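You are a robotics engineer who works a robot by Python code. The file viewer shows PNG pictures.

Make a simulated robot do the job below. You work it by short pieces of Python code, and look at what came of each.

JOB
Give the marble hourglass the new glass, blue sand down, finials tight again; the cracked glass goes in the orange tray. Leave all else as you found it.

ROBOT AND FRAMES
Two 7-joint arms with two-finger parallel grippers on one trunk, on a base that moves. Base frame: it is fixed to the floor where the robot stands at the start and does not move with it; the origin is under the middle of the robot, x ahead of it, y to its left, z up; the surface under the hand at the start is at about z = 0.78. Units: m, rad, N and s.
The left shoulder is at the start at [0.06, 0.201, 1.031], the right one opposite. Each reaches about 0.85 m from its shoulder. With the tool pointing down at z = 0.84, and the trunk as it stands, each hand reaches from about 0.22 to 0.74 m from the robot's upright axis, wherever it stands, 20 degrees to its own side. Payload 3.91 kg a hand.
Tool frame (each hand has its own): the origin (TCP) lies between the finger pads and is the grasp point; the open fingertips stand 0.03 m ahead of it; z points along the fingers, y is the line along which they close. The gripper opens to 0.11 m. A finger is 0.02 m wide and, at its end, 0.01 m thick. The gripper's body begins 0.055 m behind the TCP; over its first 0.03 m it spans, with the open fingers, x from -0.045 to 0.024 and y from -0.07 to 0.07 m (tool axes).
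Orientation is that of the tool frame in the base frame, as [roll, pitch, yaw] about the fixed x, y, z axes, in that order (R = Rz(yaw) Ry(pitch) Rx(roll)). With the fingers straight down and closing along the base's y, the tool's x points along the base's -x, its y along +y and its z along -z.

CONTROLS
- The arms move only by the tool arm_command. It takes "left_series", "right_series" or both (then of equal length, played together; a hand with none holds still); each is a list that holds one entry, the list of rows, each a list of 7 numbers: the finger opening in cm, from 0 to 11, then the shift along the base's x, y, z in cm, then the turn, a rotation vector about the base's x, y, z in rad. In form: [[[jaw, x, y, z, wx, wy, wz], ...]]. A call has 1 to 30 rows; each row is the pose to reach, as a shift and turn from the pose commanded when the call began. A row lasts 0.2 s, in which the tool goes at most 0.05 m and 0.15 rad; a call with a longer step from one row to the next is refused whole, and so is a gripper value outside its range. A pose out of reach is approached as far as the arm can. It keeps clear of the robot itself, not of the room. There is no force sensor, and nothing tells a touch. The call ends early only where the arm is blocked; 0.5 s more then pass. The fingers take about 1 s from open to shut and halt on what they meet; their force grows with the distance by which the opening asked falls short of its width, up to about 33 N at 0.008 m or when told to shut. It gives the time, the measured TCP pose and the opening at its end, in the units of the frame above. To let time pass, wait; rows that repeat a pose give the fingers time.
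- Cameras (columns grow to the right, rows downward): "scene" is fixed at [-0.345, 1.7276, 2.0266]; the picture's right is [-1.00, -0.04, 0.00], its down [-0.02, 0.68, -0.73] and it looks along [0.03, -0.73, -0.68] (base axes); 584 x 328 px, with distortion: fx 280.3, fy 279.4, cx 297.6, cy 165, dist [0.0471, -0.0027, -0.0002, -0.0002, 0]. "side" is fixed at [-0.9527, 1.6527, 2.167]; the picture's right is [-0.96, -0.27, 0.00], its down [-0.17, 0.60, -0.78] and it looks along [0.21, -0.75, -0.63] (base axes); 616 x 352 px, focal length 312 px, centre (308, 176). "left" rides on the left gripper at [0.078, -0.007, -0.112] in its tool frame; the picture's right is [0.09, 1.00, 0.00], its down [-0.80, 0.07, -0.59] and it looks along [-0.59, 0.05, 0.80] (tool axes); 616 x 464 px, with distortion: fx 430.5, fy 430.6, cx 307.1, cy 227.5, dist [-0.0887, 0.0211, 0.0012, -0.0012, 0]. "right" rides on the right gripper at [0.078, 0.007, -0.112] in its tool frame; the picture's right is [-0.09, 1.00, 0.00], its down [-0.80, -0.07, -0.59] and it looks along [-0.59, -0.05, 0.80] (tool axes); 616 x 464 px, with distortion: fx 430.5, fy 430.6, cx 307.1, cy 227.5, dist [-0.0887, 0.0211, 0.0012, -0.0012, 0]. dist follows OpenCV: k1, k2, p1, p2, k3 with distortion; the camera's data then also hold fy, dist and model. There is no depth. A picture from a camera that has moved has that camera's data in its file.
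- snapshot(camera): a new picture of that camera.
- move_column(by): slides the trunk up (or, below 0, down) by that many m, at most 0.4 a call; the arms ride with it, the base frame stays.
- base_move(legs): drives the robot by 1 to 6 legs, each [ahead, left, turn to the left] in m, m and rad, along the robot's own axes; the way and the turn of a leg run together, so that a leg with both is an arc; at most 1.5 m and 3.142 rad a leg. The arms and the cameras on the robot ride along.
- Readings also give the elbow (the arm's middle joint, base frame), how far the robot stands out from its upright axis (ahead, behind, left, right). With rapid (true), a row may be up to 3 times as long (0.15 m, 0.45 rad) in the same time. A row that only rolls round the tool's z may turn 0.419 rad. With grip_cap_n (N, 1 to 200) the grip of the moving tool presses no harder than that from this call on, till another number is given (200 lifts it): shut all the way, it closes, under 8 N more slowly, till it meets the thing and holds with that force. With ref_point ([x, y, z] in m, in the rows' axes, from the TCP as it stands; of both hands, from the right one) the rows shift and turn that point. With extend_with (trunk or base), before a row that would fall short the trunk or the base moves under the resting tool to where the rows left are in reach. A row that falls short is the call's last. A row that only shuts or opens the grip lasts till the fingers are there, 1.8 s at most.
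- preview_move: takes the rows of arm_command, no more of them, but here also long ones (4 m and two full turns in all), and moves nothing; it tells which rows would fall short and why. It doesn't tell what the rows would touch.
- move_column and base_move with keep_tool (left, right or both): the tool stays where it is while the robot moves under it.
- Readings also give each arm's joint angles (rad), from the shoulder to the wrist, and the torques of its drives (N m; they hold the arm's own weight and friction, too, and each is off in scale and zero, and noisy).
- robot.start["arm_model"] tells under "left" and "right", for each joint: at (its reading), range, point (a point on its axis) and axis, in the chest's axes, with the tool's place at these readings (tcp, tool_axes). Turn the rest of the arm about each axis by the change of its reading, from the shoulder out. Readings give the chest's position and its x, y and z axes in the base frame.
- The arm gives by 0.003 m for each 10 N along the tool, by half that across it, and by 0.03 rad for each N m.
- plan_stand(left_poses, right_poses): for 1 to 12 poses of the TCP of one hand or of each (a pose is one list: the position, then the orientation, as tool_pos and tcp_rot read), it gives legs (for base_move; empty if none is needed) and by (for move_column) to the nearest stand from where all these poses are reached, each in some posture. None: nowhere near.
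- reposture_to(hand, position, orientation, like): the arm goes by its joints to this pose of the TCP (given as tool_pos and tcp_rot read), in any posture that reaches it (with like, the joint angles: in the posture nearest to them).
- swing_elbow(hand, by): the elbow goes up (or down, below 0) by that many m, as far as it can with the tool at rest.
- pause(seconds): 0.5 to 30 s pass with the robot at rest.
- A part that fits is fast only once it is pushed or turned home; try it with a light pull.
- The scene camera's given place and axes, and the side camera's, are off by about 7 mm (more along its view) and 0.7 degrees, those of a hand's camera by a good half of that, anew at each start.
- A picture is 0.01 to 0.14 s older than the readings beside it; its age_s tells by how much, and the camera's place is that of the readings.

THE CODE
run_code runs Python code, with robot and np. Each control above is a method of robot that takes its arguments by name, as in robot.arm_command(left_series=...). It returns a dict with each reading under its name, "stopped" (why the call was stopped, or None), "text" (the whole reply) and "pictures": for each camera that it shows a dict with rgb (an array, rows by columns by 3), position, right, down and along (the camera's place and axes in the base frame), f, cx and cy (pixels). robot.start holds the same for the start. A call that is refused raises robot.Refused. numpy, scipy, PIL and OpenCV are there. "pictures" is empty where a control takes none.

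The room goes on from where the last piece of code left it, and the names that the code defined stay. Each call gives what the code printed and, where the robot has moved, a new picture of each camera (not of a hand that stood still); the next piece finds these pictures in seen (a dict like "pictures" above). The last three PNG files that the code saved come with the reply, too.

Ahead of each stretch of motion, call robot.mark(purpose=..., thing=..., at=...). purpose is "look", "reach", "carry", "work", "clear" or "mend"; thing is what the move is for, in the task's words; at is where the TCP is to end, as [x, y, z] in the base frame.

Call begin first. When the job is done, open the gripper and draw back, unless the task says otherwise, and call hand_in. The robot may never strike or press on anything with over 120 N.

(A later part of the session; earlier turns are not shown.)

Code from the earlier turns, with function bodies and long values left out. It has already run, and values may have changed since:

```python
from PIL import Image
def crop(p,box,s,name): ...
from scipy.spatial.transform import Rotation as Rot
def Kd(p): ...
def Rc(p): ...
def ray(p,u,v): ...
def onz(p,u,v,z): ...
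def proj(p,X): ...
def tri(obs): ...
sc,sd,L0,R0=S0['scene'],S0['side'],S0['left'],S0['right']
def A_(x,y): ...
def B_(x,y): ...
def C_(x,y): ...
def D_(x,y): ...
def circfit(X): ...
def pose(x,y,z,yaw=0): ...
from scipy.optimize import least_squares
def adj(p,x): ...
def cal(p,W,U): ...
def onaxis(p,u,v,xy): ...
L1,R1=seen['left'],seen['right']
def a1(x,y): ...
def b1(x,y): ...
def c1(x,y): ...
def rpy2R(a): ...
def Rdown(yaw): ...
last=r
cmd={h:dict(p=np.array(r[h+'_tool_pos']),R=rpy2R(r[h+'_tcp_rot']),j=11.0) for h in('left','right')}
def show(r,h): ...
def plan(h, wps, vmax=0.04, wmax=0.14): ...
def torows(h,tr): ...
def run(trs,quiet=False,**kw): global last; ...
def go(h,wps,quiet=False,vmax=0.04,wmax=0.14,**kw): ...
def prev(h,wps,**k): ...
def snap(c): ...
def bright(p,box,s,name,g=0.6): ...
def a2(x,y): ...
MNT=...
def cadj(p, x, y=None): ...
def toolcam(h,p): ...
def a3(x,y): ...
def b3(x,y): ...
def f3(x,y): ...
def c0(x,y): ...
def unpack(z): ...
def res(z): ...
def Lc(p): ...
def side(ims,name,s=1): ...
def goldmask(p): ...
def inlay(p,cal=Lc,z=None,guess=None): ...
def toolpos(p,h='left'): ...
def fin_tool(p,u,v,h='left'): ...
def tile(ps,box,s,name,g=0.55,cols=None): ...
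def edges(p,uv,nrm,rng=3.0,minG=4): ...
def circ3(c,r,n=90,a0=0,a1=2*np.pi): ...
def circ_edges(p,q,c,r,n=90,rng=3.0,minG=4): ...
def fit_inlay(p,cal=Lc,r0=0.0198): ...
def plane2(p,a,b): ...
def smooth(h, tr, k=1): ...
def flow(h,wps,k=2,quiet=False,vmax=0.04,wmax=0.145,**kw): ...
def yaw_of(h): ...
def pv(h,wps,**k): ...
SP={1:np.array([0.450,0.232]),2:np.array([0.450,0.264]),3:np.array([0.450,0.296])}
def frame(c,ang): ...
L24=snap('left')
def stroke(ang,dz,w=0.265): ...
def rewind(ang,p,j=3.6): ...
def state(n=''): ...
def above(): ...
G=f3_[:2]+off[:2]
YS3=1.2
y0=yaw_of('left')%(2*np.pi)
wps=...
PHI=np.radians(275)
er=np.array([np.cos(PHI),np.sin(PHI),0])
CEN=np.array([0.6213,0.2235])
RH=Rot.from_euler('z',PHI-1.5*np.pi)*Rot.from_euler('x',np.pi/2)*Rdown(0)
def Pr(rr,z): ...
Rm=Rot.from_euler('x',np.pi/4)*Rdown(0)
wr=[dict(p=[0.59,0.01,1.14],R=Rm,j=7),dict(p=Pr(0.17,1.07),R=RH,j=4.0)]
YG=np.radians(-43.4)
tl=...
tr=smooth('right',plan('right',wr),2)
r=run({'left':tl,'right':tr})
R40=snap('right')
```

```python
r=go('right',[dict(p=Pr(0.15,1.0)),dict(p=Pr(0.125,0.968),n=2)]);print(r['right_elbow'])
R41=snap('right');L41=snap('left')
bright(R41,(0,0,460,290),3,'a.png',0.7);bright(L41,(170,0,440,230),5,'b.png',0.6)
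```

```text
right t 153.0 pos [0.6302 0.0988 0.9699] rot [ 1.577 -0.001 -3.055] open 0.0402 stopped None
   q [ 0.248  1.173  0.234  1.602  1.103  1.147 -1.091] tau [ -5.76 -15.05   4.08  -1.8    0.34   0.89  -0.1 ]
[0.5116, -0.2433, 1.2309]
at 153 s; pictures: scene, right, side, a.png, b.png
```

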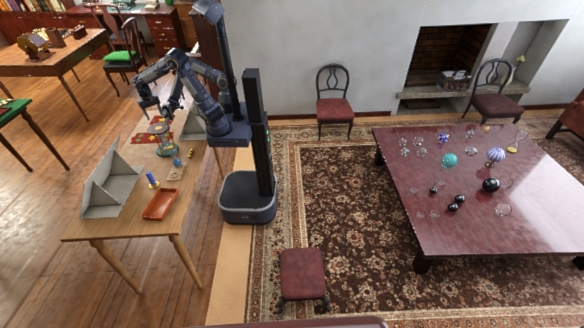

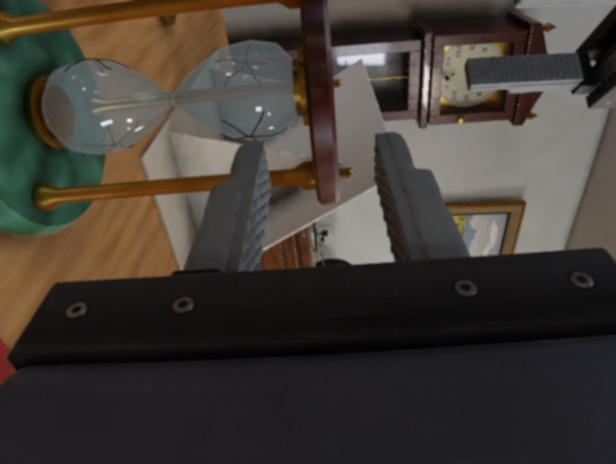

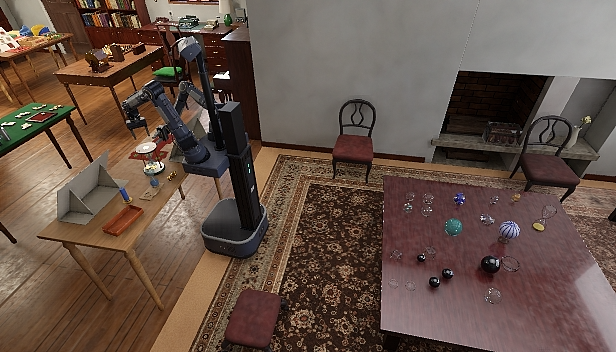

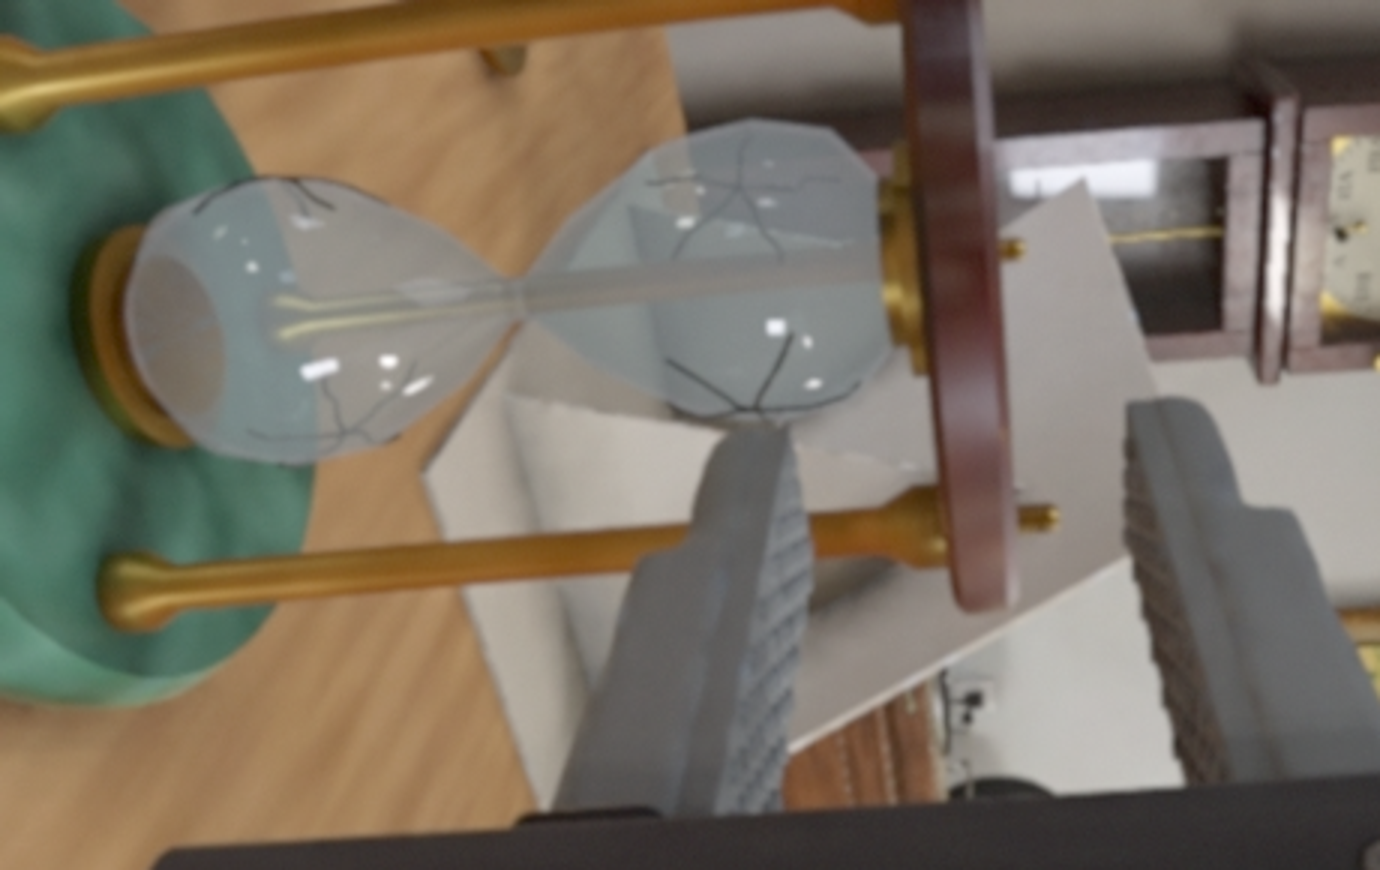

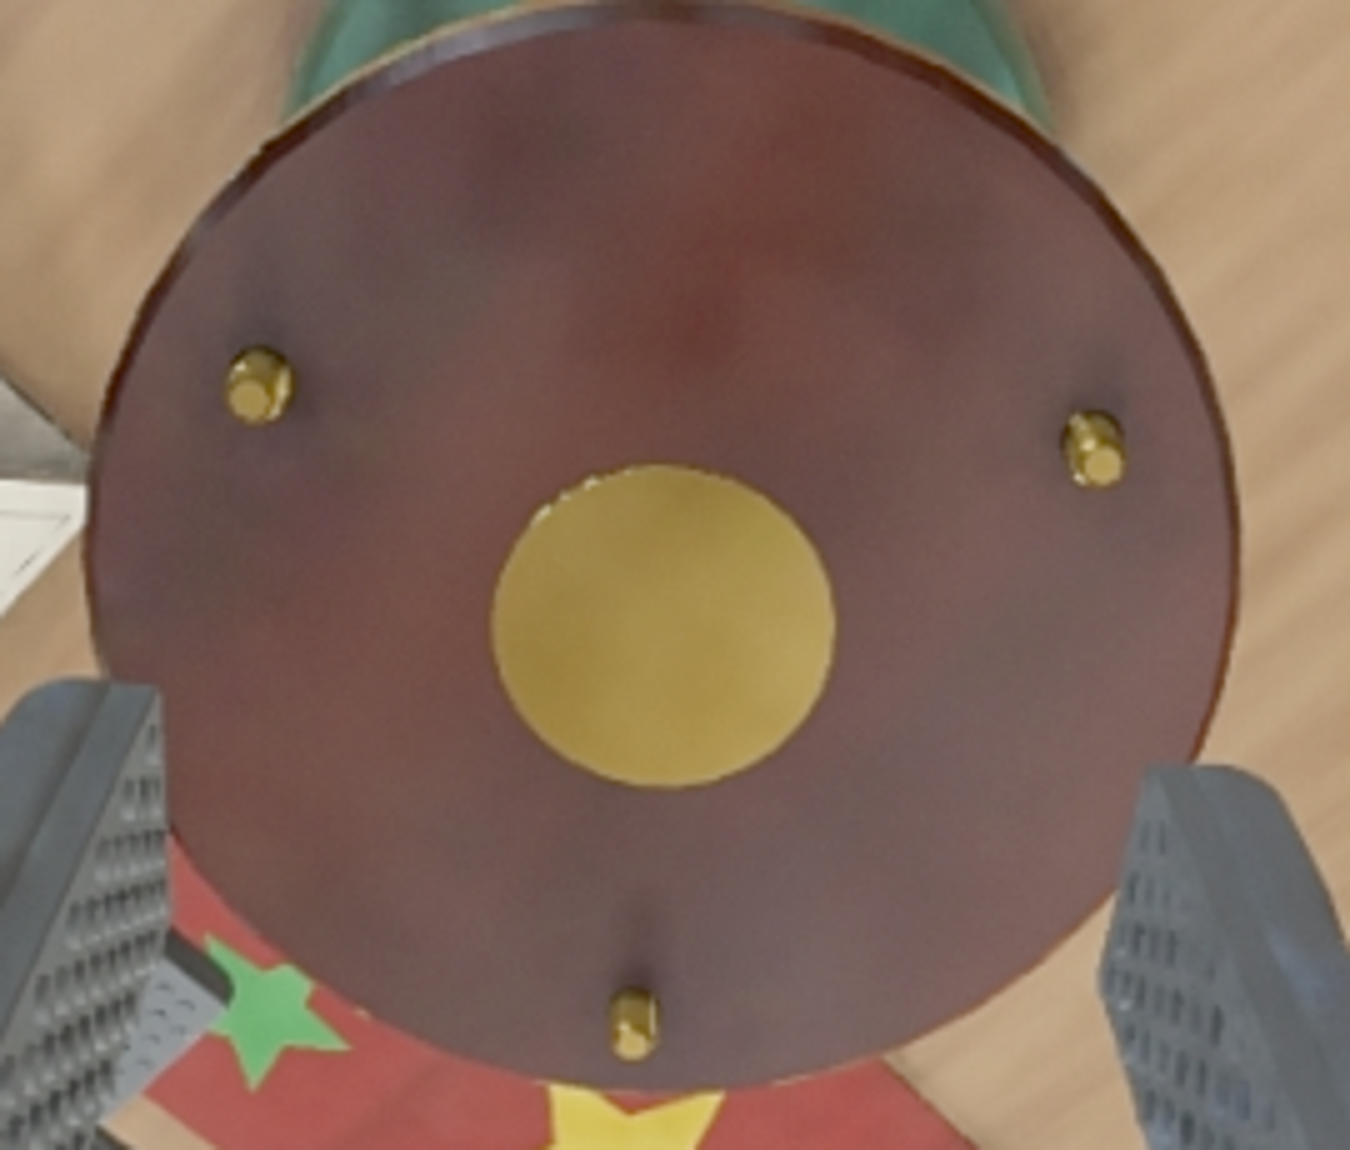

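```python
q=Lc(L41);c=fit_inlay(L41);print(c);zp=c[0][2]
def l41(x,y):return(170+x/5-.5,y/5-.5)
ST={k:onz(q,*l41(*uv),zp+0.0086) for k,uv in{1:(252,401),2:(1103,466),3:(633,1040)}.items()};print(ST)
cS=np.mean(list(ST.values()),0);print(cS,[ (round(np.degrees(np.arctan2(*(v-cS)[[1,0]])),1),round(np.linalg.norm(v-cS),4)) for v in ST.values()])
def r41(x,y):return(x/3-.5,y/3-.5)
dz=0.9725-zp
obsR=[(R41,r41(1060,517),ST[3]+[0,0,dz]),(R41,r41(1024,247),ST[2]+[0,0,dz]),(R41,r41(128,592),[*ST[3][:2],0.801]),
      (R40,(191.5,148.5),ST[3]+[0,0,dz]),(R40,(212,75.5),ST[2]+[0,0,dz]),
      (R1,(300+168/5-.5,60+455/5-.5),[0.6676-0.004,-0.0106+0.005,0.778]),(R1,(300+648/5-.5,60+143/5-.5),[0.5914,0.1046,0.781]),(R1,b1(390,215),[0.576,0.213,0.801]),(R0,D_(716,437),[0.576,0.213,0.801])]
tipsR=[(r41(786,428),r41(1128,402),0.0402),((173.5,151.5),(470.5,127),0.1099)]
def resR(x):
    o=[x[:3]/0.005,x[3:6]/0.003]
    for p,uv,W in obsR:o.append((proj(cadj(p,x),W)[0]-uv)/2.5)
    tc=cadj(toolcam('right',R0),x)
    for a,b,w in tipsR:
        o.append((proj(tc,[0.0101,-w/2,0.03])[0]-a)/0.7);o.append((proj(tc,[0.0101,w/2,0.03])[0]-b)/0.7)
    return np.concatenate(o)
s=least_squares(resR,np.zeros(6));xR=s.x;print(xR,s.fun[6:])
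def Rcal(p):return cadj(p,xR)
q=Rcal(R41);print('cam',q['position'],'tcp',toolpos(R41,'right'),cmd['right']['p'])
def oncyl(q,u,v,c,rad):
    o,d=ray(q,u,v);oc=o[:2]-c[:2];A=d[:2]@d[:2];B=oc@d[:2];C=oc@oc-rad**2;t=(-B-np.sqrt(B*B-A*C))/A;return o+t*d
for uv in[(903,20),(980,20),(930,330),(1003,330),(947,560),(1016,560)]:print(uv,oncyl(q,*r41(*uv),cS,0.066))
def prof(q,u,v,c):
    o,d=ray(q,u,v);t=np.dot(c[:2]-o[:2],d[:2])/np.dot(d[:2],d[:2]);X=o+t*d;n=np.array([-d[1],d[0]]);n/=np.linalg.norm(n);return round(X[2],4),round(float((X[:2]-c[:2])@n),4)
for uv in[(912,145),(922,372),(880,178),(893,345),(832,129),(760,119),(660,146),(575,215),(522,280),(525,318),(760,422),(290,176),(300,465),(135,228),(190,443)]:print(uv,prof(q,*r41(*uv),cS))
```

```text
(array([0.6223, 0.2239, 0.9746]), 120, np.float64(1.0097223814520686))
{1: array([0.572 , 0.2087, 0.9832]), 2: array([0.6336, 0.2753, 0.9832]), 3: array([0.6598, 0.1891, 0.9832])}
[0.6218 0.2244 0.9832] [(np.float64(-162.5), np.float64(0.0522)), (np.float64(77.0), np.float64(0.0523)), (np.float64(-42.9), np.float64(0.0518))]
[-0.0026 -0.0122 -0.0014 -0.0036  0.0029 -0.0016] [-1.9493  0.1243 -0.8485  1.0395 -2.9713  0.3079 -3.2006 -0.2109 -2.5492
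  0.6022  1.659   0.2037  0.6943 -0.146   1.0805  0.0518  1.5204 -0.4873
  4.3156  0.6954 -1.7987  0.2886 -0.8564 -0.784  -0.401  -0.3594]
cam [ 0.5641 -0.0212  0.9735] tcp [0.6307 0.1    0.9693] [0.6322 0.099  0.968 ]
(903, 20) [0.5765 0.1764 0.9647]
(980, 20) [0.5774 0.1756 0.9754]
(930, 330) [0.6157 0.1587 0.9652]
(1003, 330) [0.6165 0.1586 0.9754]
(947, 560) [0.6565 0.1682 0.9641]
(1016, 560) [0.6578 0.169  0.9753]
(912, 145) (np.float64(0.9619), 0.0212)
(922, 372) (np.float64(0.9602), -0.0199)
(880, 178) (np.float64(0.9555), 0.016)
(893, 345) (np.float64(0.9551), -0.0145)
(832, 129) (np.float64(0.9477), 0.0253)
(760, 119) (np.float64(0.9349), 0.0282)
(660, 146) (np.float64(0.9158), 0.0254)
(575, 215) (np.float64(0.8975), 0.0149)
(522, 280) (np.float64(0.885), 0.0042)
(525, 318) (np.float64(0.8844), -0.003)
(760, 422) (np.float64(0.9283), -0.0268)
(290, 176) (np.float64(0.8441), 0.028)
(300, 465) (np.float64(0.8338), -0.0268)
(135, 228) (np.float64(0.8096), 0.0223)
(190, 443) (np.float64(0.8104), -0.0202)
at 153 s; pictures: none, as the robot has not moved
```

```python
CEN=np.array([0.6218,0.2240])
r=go('right',[dict(p=Pr(0.067,0.9685),j=3.0,n=4)])
R42=snap('right');bright(R42,(200,0,460,290),4,'a.png',0.7)
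```

```text
right t 154.3 pos [0.6273 0.157  0.9684] rot [ 1.571 -0.004 -3.05 ] open 0.0302 stopped None
   q [ 0.154  1.237  0.281  1.585  1.187  1.054 -1.121] tau [ -5.57 -14.7    4.63  -2.01   0.2    0.97  -0.22]
at 154 s; pictures: scene, right, side, a.png
```

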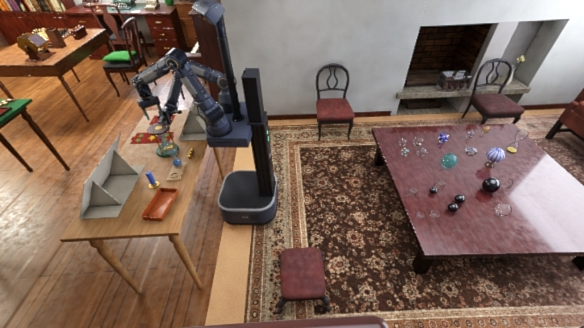

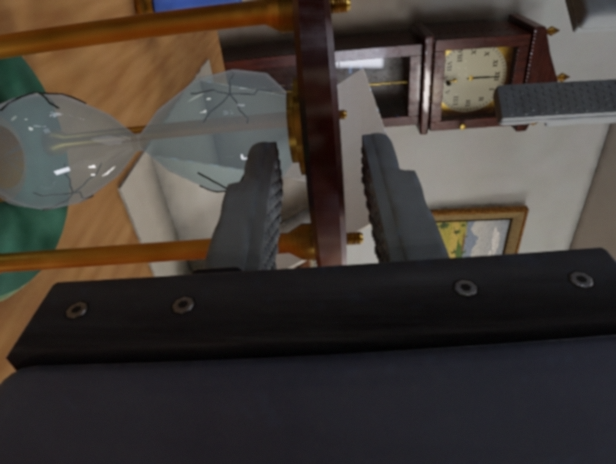

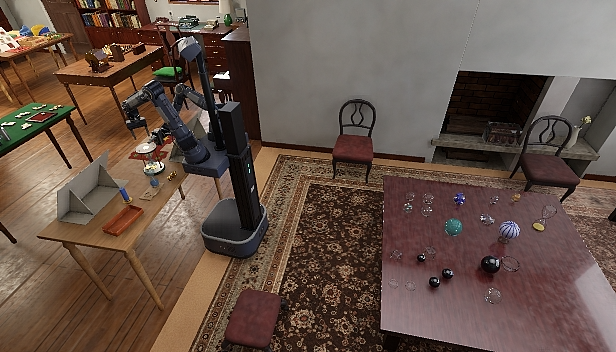

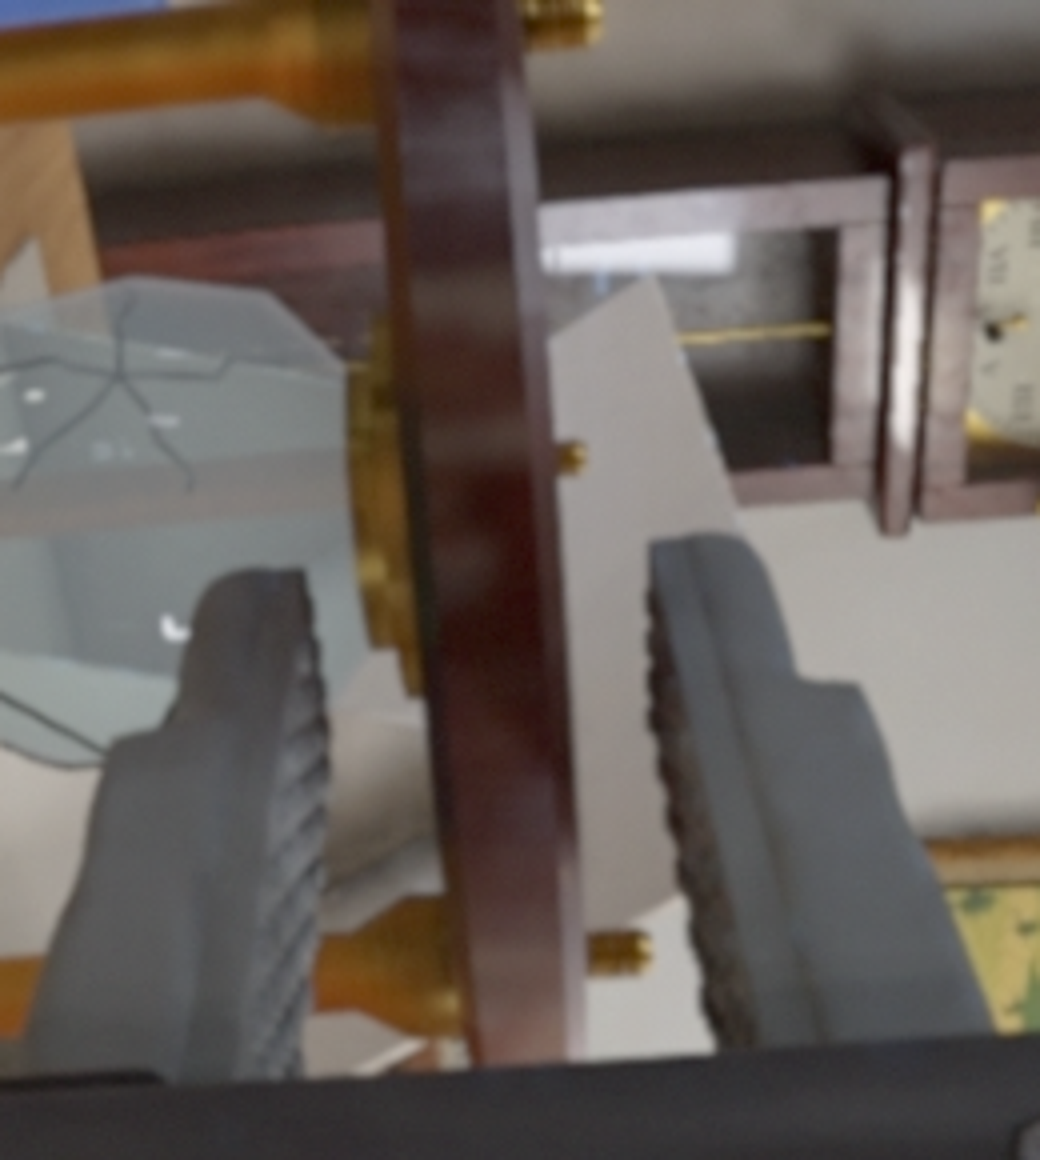

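```python
tcR=cadj(toolcam('right',R0),xR)
def r42(x,y):return(200+x/4-.5,y/4-.5)
print('tips',proj(tcR,[[0.0101,-0.0151,0.03],[0.0101,0.0151,0.03]]),r42(304,570),r42(651,543))
def oncyl_t(u,v,c=(0,0.067),rad=0.066):
    o,d=ray(tcR,u,v);oc=o[[0,2]]-c;dd=d[[0,2]];A=dd@dd;B=oc@dd;C=oc@oc-rad**2;t=(-B-np.sqrt(max(B*B-A*C,0)))/A;return o+t*d
for a,b in[((373,30),(524,30)),((393,300),(546,300)),((420,650),(568,650)),((445,900),(582,900))]:
    A,B=oncyl_t(*r42(*a)),oncyl_t(*r42(*b),rad=0.064);print(A,B,(A[1]+B[1])/2)
for uv,k in[((603,14),1),((588,457),2),((652,952),3)]:
    q=Rcal(R42);X=onaxis(q,*r42(*uv),ST[k][:2]);Rt=Rc(R42).T@MNT['right'][1];print(k,X,Rt.T@(X-toolpos(R42,'right')))
```

```text
tips [[277.9921 141.4963]
 [360.4687 134.7664]] (275.5, 142.0) (362.25, 135.25)
[ 0.055  -0.0046  0.0305] [0.0536 0.0072 0.0321] 0.0013025598918703588
[ 0.0388 -0.0043  0.0136] [0.0373 0.0071 0.015 ] 0.0014063322158939717
[ 0.0151 -0.0044  0.0028] [0.0132 0.0069 0.0044] 0.001233579572720067
[-0.0078 -0.0046  0.0015] [-0.0105  0.0069  0.0039] 0.001181335831042683
1 [0.5726 0.2086 0.985 ] [0.0505 0.0151 0.0569]
2 [0.6341 0.2752 0.9842] [-0.0167  0.0147  0.1177]
3 [0.6614 0.1881 0.9842] [-0.0361  0.0148  0.0285]
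at 154 s; pictures: none, as the robot has not moved
```

```python
r=go('right',[dict(p=Pr(0.067,0.9698)),dict(j=0)])
R43=snap('right');L43=snap('left');PG=cmd['right']['p'].copy();rG=r
robot.mark(purpose='carry',thing='top plate',at=list(Pr(0.26,1.0)))
r=go('right',[dict(p=PG+[0,0,0.008],n=4)])
R44=snap('right');L44=snap('left')
side([R43['rgb'][:280,:420],R44['rgb'][:280,:420]],'a.png',1.7);tile([L41,L43,L44],(180,0,430,230),2,'b.png')
```

```text
right t 155.1 pos [0.6271 0.1569 0.9716] rot [ 1.571 -0.004 -3.05 ] open 0.0118 stopped None
   q [ 0.155  1.232  0.281  1.588  1.185  1.054 -1.121] tau [ -5.74 -13.64   3.62  -1.37  -0.12   0.66  -0.19]
right t 156.1 pos [0.6261 0.156  0.9778] rot [ 1.576 -0.006 -3.05 ] open 0.0118 stopped None
   q [ 0.154  1.211  0.284  1.604  1.189  1.049 -1.114] tau [ -5.78 -15.1    5.24  -2.01   0.27   1.45  -0.17]
at 156 s; pictures: scene, right, side, a.png, b.png
```

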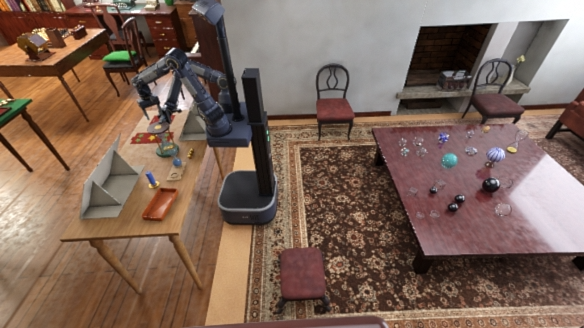

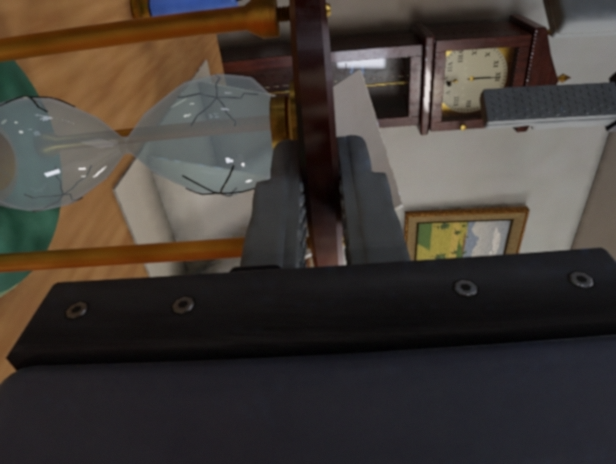

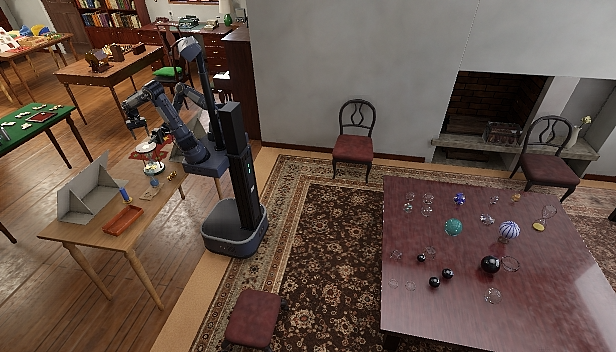

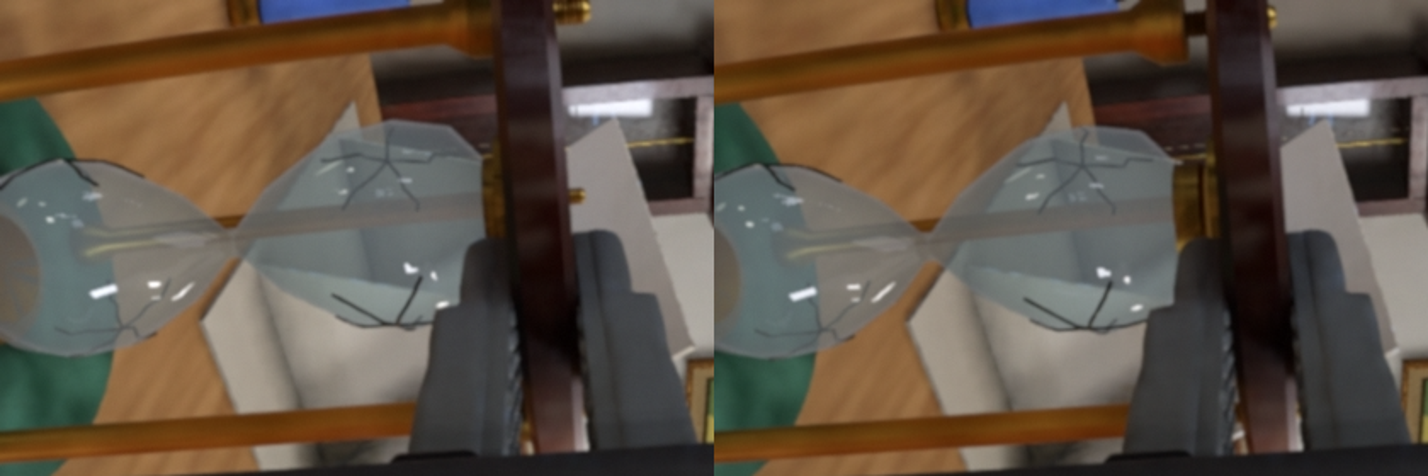

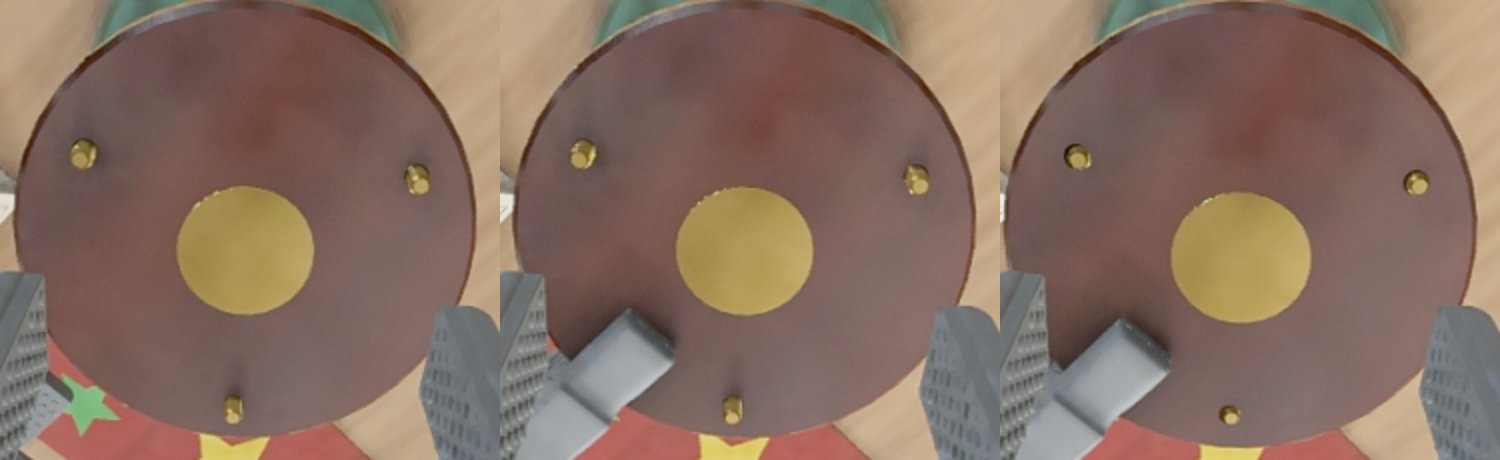

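```python
r=go('right',[dict(p=PG+[0,0,0.024],n=5)])
R45=snap('right');L45=snap('left');r45=r
side([R44['rgb'][:280,:420],R45['rgb'][:280,:420]],'a.png',1.7);tile([L44,L45],(170,0,440,260),2.6,'b.png')
```

```text
right t 157.4 pos [0.6259 0.1567 0.9919] rot [ 1.575 -0.006 -3.048] open 0.0118 stopped None
   q [ 0.147  1.173  0.295  1.625  1.194  1.044 -1.089] tau [ -6.36 -14.42   5.    -2.71   0.3    1.39  -0.14]
at 157 s; pictures: scene, right, side, a.png, b.png
```

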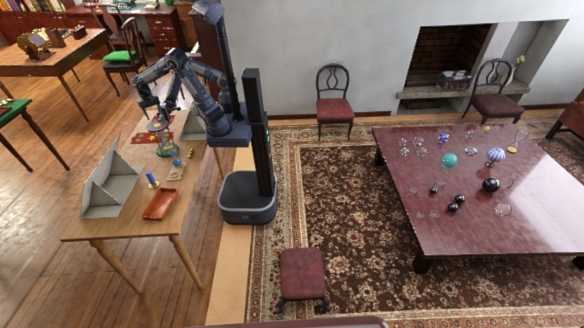

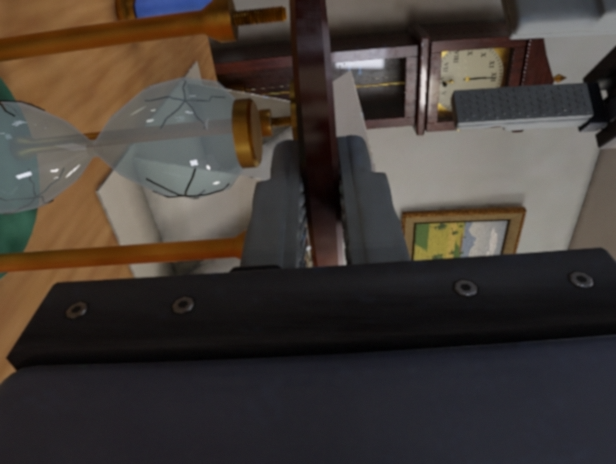

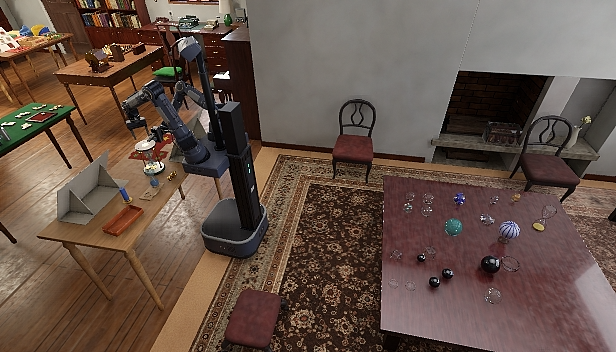

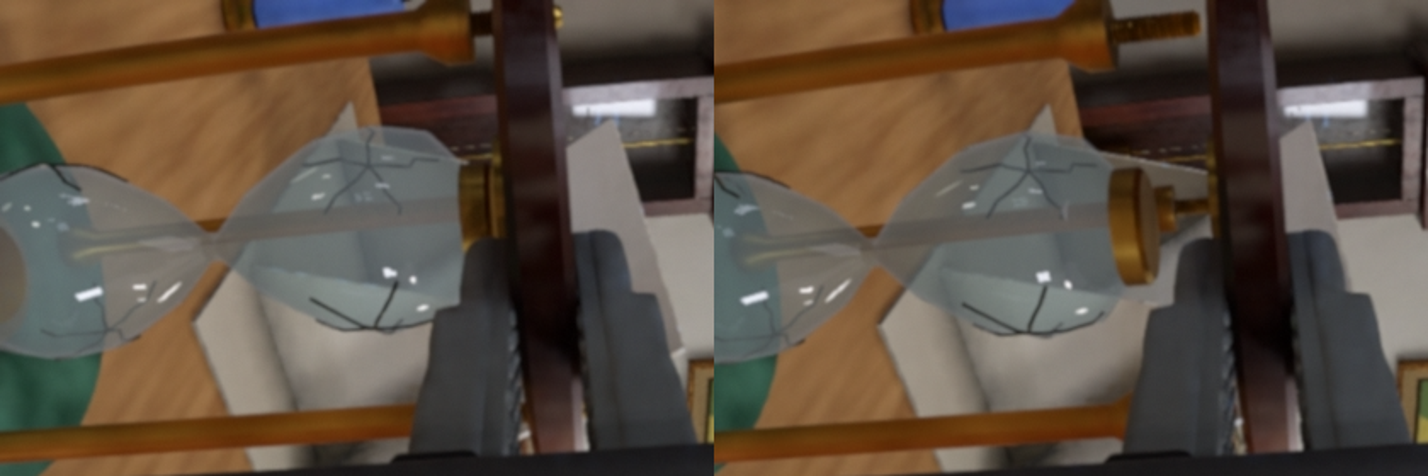

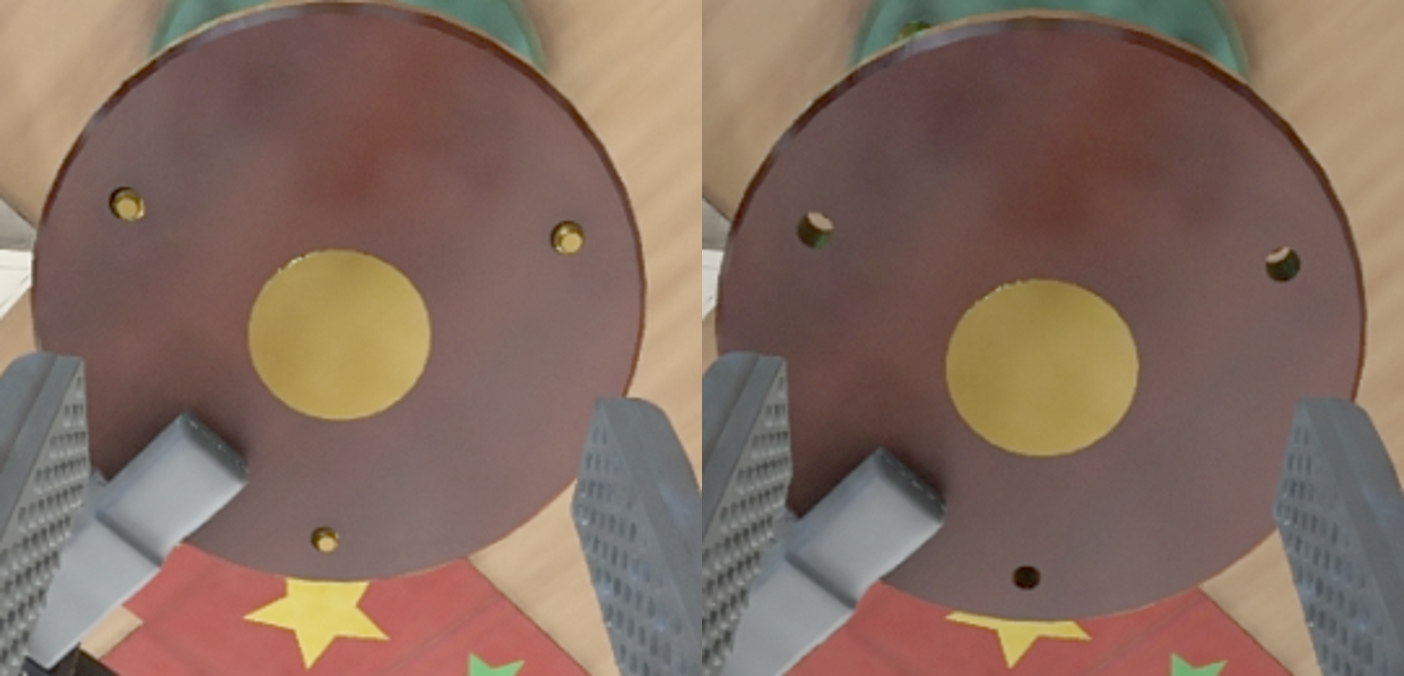

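```python
r=flow('right',[dict(p=PG+[0,0,0.038],n=1),dict(p=PG+er*0.19+[0,0,0.04],v=0.03)],k=1);print(r['right_elbow'])
R46=snap('right');L46=snap('left')
bright(L46,(170,0,440,230),5,'a.png',0.7);bright(R46,(60,0,360,200),4,'b.png',0.7)
```

```text
right t 159.6 pos [ 0.6448 -0.034   1.0085] rot [ 1.572 -0.006 -3.05 ] open 0.0118 stopped None
   q [ 0.417  0.998  0.145  1.539  0.946  1.431 -0.946] tau [ -6.09 -15.18   3.87  -3.01   0.73   1.14  -0.17]
[0.4671, -0.2961, 1.2644]
at 160 s; pictures: scene, right, side, a.png, b.png
```

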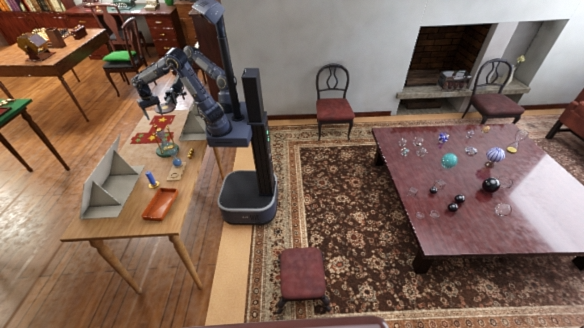

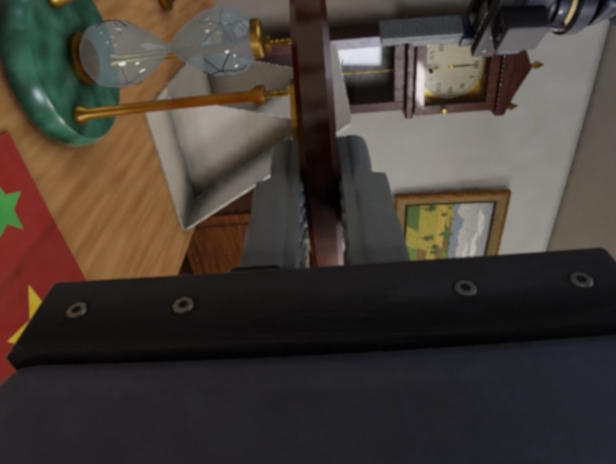

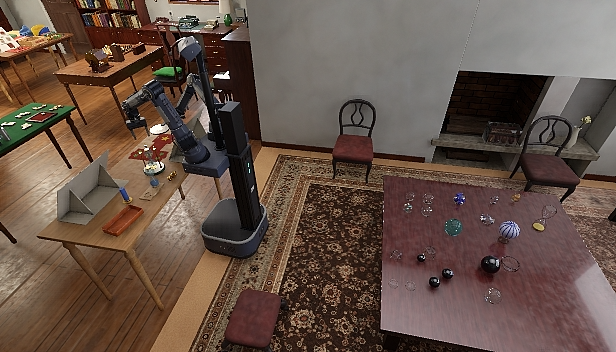

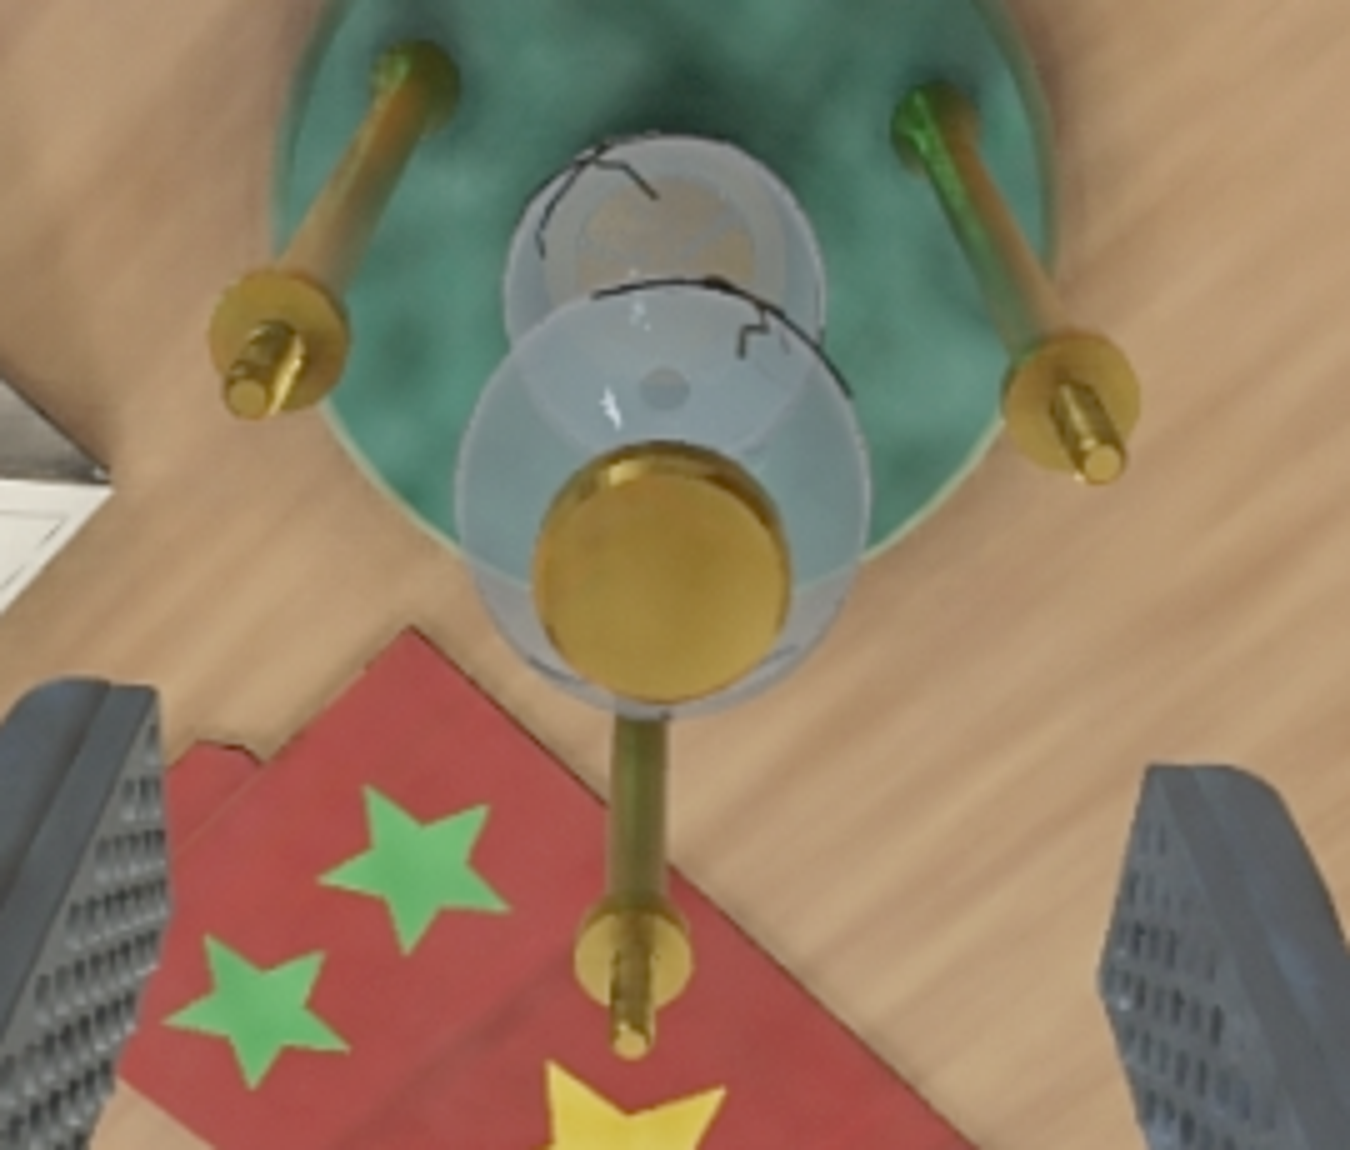

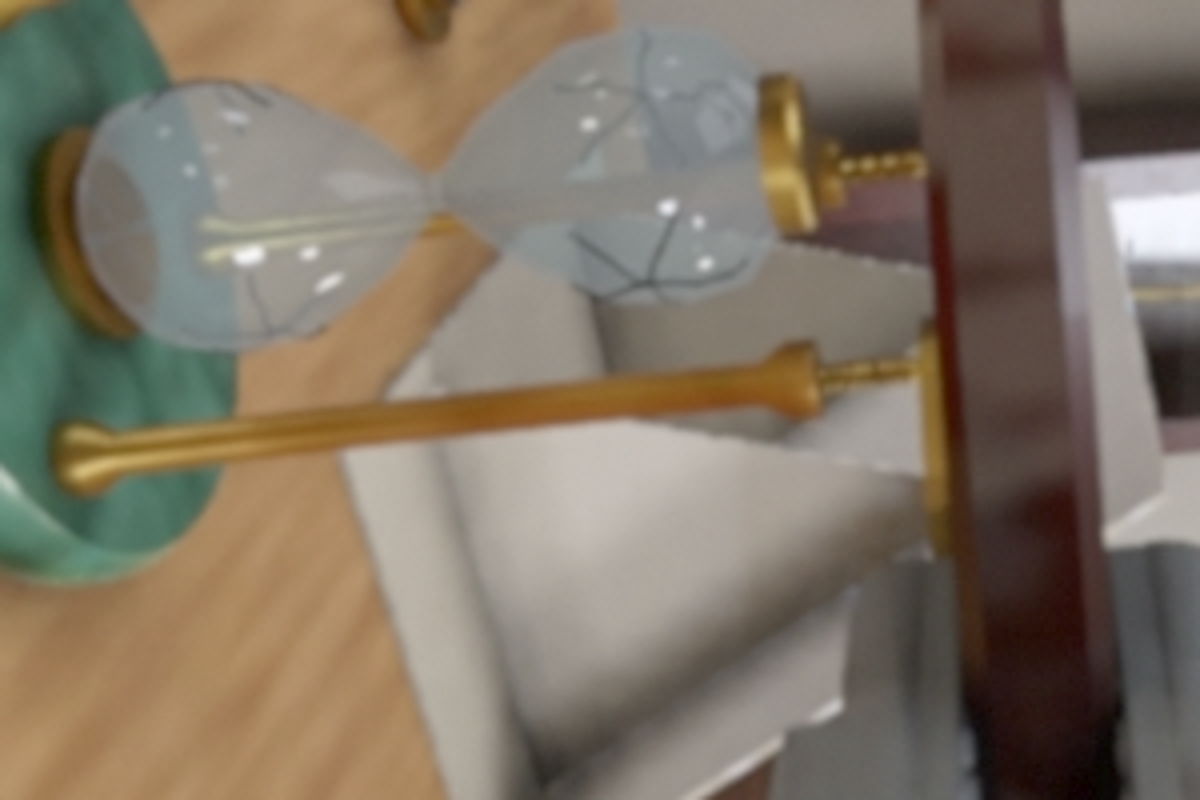

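```python
bright(L0,(530,90,616,240),6,'a.png',0.8);bright(L1,(480,0,616,70),8,'b.png',0.8)
s_=snap('scene');d_=snap('side')
a=np.array(Image.fromarray(s_['rgb']).crop((135,165,190,225)).resize((660,720),Image.BICUBIC));b=np.array(Image.fromarray(d_['rgb']).crop((95,180,150,240)).resize((660,720),Image.BICUBIC));Image.fromarray(np.concatenate([a,b],1)).save('c.png')
print('candle',tri([(Lc(L1),*c1(627,236)),(Lc(L24),42,166)]),onaxis(Lc(L1),*c1(713,345),(0.578,0.545)))
```

```text
candle (array([0.5789, 0.5547, 0.7811]), [0.0008, 0.0008]) [0.5746 0.5478 0.9013]
at 160 s; pictures: a.png, b.png, c.png
```

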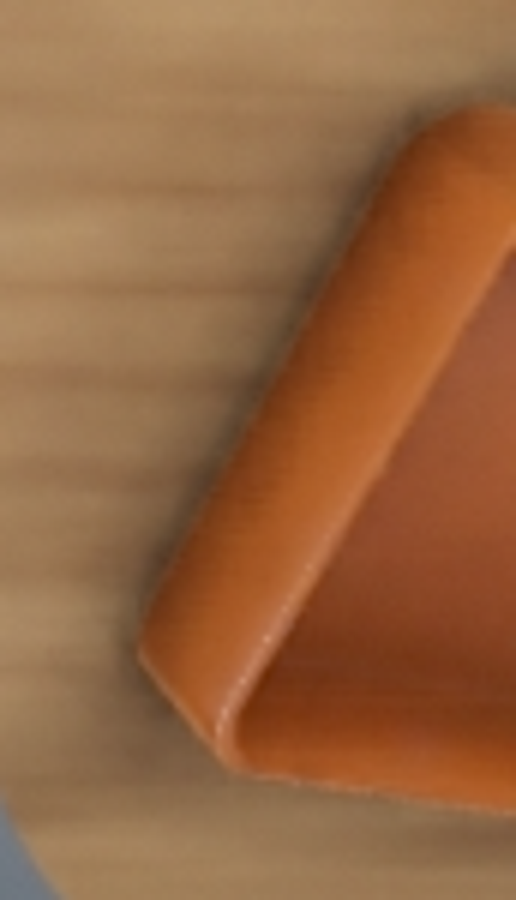

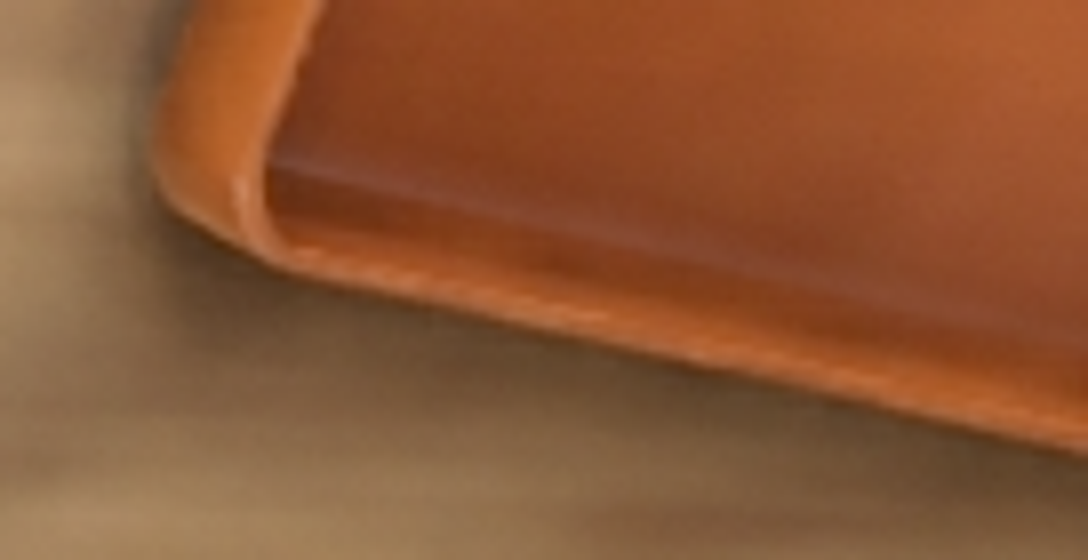

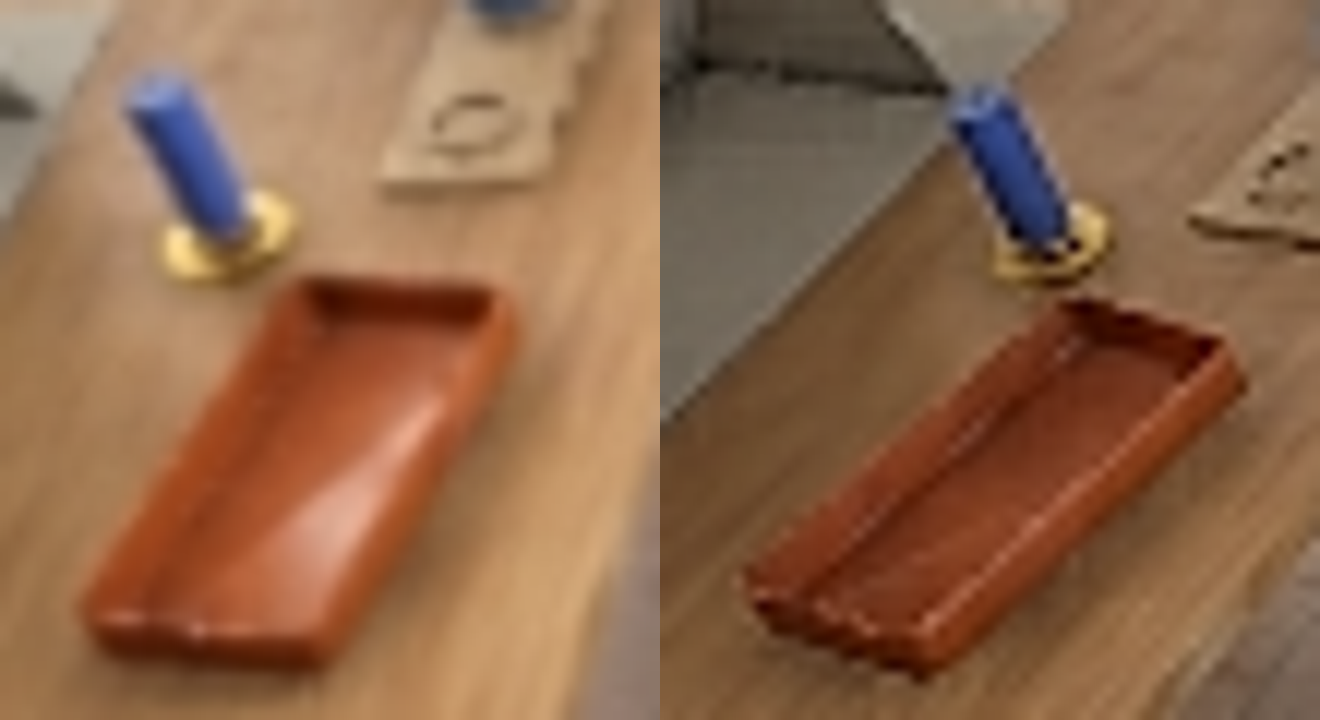

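```python
def l0t(x,y):return(530+x/6-.5,90+y/6-.5)
def l1t(x,y):return(480+x/8-.5,y/8-.5)
cor,e=tri([(Lc(L0),*l0t(228,755)),(Lc(L1),*l1t(262,245))]);print(cor,e);zr=0.806
E1=[onz(Lc(L1),*l1t(*q),zr) for q in[(330,272),(1080,440)]];E0=[onz(Lc(L0),*l0t(*q),zr) for q in[(240,690),(510,240)]]
print('long rim',E1,np.degrees(np.arctan2(*(E1[1]-E1[0])[[1,0]])),'short rim',E0,np.degrees(np.arctan2(*(E0[1]-E0[0])[[1,0]])))
def sct(x,y):return(135+x/12-.5,165+y/12-.5)
def sdt(x,y):return(95+(x-660)/12-.5,180+y/12-.5)
W=[[0.5789,0.5547,0.783],[0.4393,0.5139,0.784],[0.518,0.520,0.784],[0.518,0.612,zr],[0.6273,0.2245,0.9725],[0.4537,0.3453,0.784]]
sc3=cal(sc,W,[sct(230,235),sct(545,182),sct(383,182),sct(295,277),A_(526,286),A_(697,494)])
sd3=cal(sd,W,[sdt(1052,243),B_(598,597),sdt(1188,220),sdt(1068,297),B_(571,285),B_(685,497)])
print([onz(sc3,*sct(*q),zr) for q in[(295,277),(500,283),(318,630),(82,612)]])
print([onz(sd3,*sdt(*q),zr) for q in[(1068,297),(1228,338),(920,645),(738,580)]])
```

```text
[0.5175 0.6118 0.8014] [0.0, 0.0]
long rim [array([0.5188, 0.6195, 0.806 ]), array([0.5263, 0.7287, 0.806 ])] 86.0678231031799 short rim [array([0.5017, 0.604 , 0.806 ]), array([0.4199, 0.6108, 0.806 ])] 175.24085309460943
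[-0.0089 -0.0056 -0.0024  0.0009 -0.0001  0.0018] [ 0.3697 -0.2626 -0.5901 -0.279  -0.191   0.1838 -0.0909  0.7289  0.1604
 -0.0943  0.328  -0.4135]
[ 0.0051 -0.0037  0.0012 -0.0006  0.0025  0.0008] [ 0.0375 -0.2178  0.4998  0.1717  0.2361 -0.2417 -0.9247  0.4592  0.0922
 -0.3934  0.1008  0.2419]
[array([0.5197, 0.6062, 0.806 ]), array([0.4187, 0.6077, 0.806 ]), array([0.4234, 0.8188, 0.806 ]), array([0.5311, 0.811 , 0.806 ])]
[array([0.5153, 0.6069, 0.806 ]), array([0.4143, 0.6104, 0.806 ]), array([0.4178, 0.824 , 0.806 ]), array([0.5324, 0.8135, 0.806 ])]
at 160 s; pictures: none, as the robot has not moved
```

```python
off=cmd['left']['p']-toolpos(L46);print(off)
q=Lc(L46);capc=circfit([onz(q,*l41(*uv),zp-0.0112) for uv in[(535,585),(570,497),(660,457),(750,495),(790,580),(755,665),(662,703),(572,668)]]);print(capc)
GG=capc[0]+off[:2]
robot.mark(purpose='reach',thing='cracked glass',at=[*GG,0.949])
r=flow('left',[dict(p=[*GG,1.03]),dict(p=[*GG,0.97],j=6.8),dict(p=[*GG,0.949],n=2)],k=1)
L47=snap('left');R47=snap('right');bright(R47,(60,0,360,200),4,'b.png',0.7)
```

```text
[0.0019 0.0009 0.0032]
(array([0.6213, 0.2247]), np.float64(0.0153440419949751), np.float64(0.00013757784930875999))
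left t 161.3 pos [0.62   0.2228 0.9487] rot [-3.139 -0.007  2.388] open 0.0678 stopped None
   q [-0.559  0.77  -0.552  1.822  0.038  0.67  -0.653] tau [ -5.21 -12.98  -0.57  -3.78   0.    -0.15  -0.01]
at 161 s; pictures: scene, left, side, b.png
```

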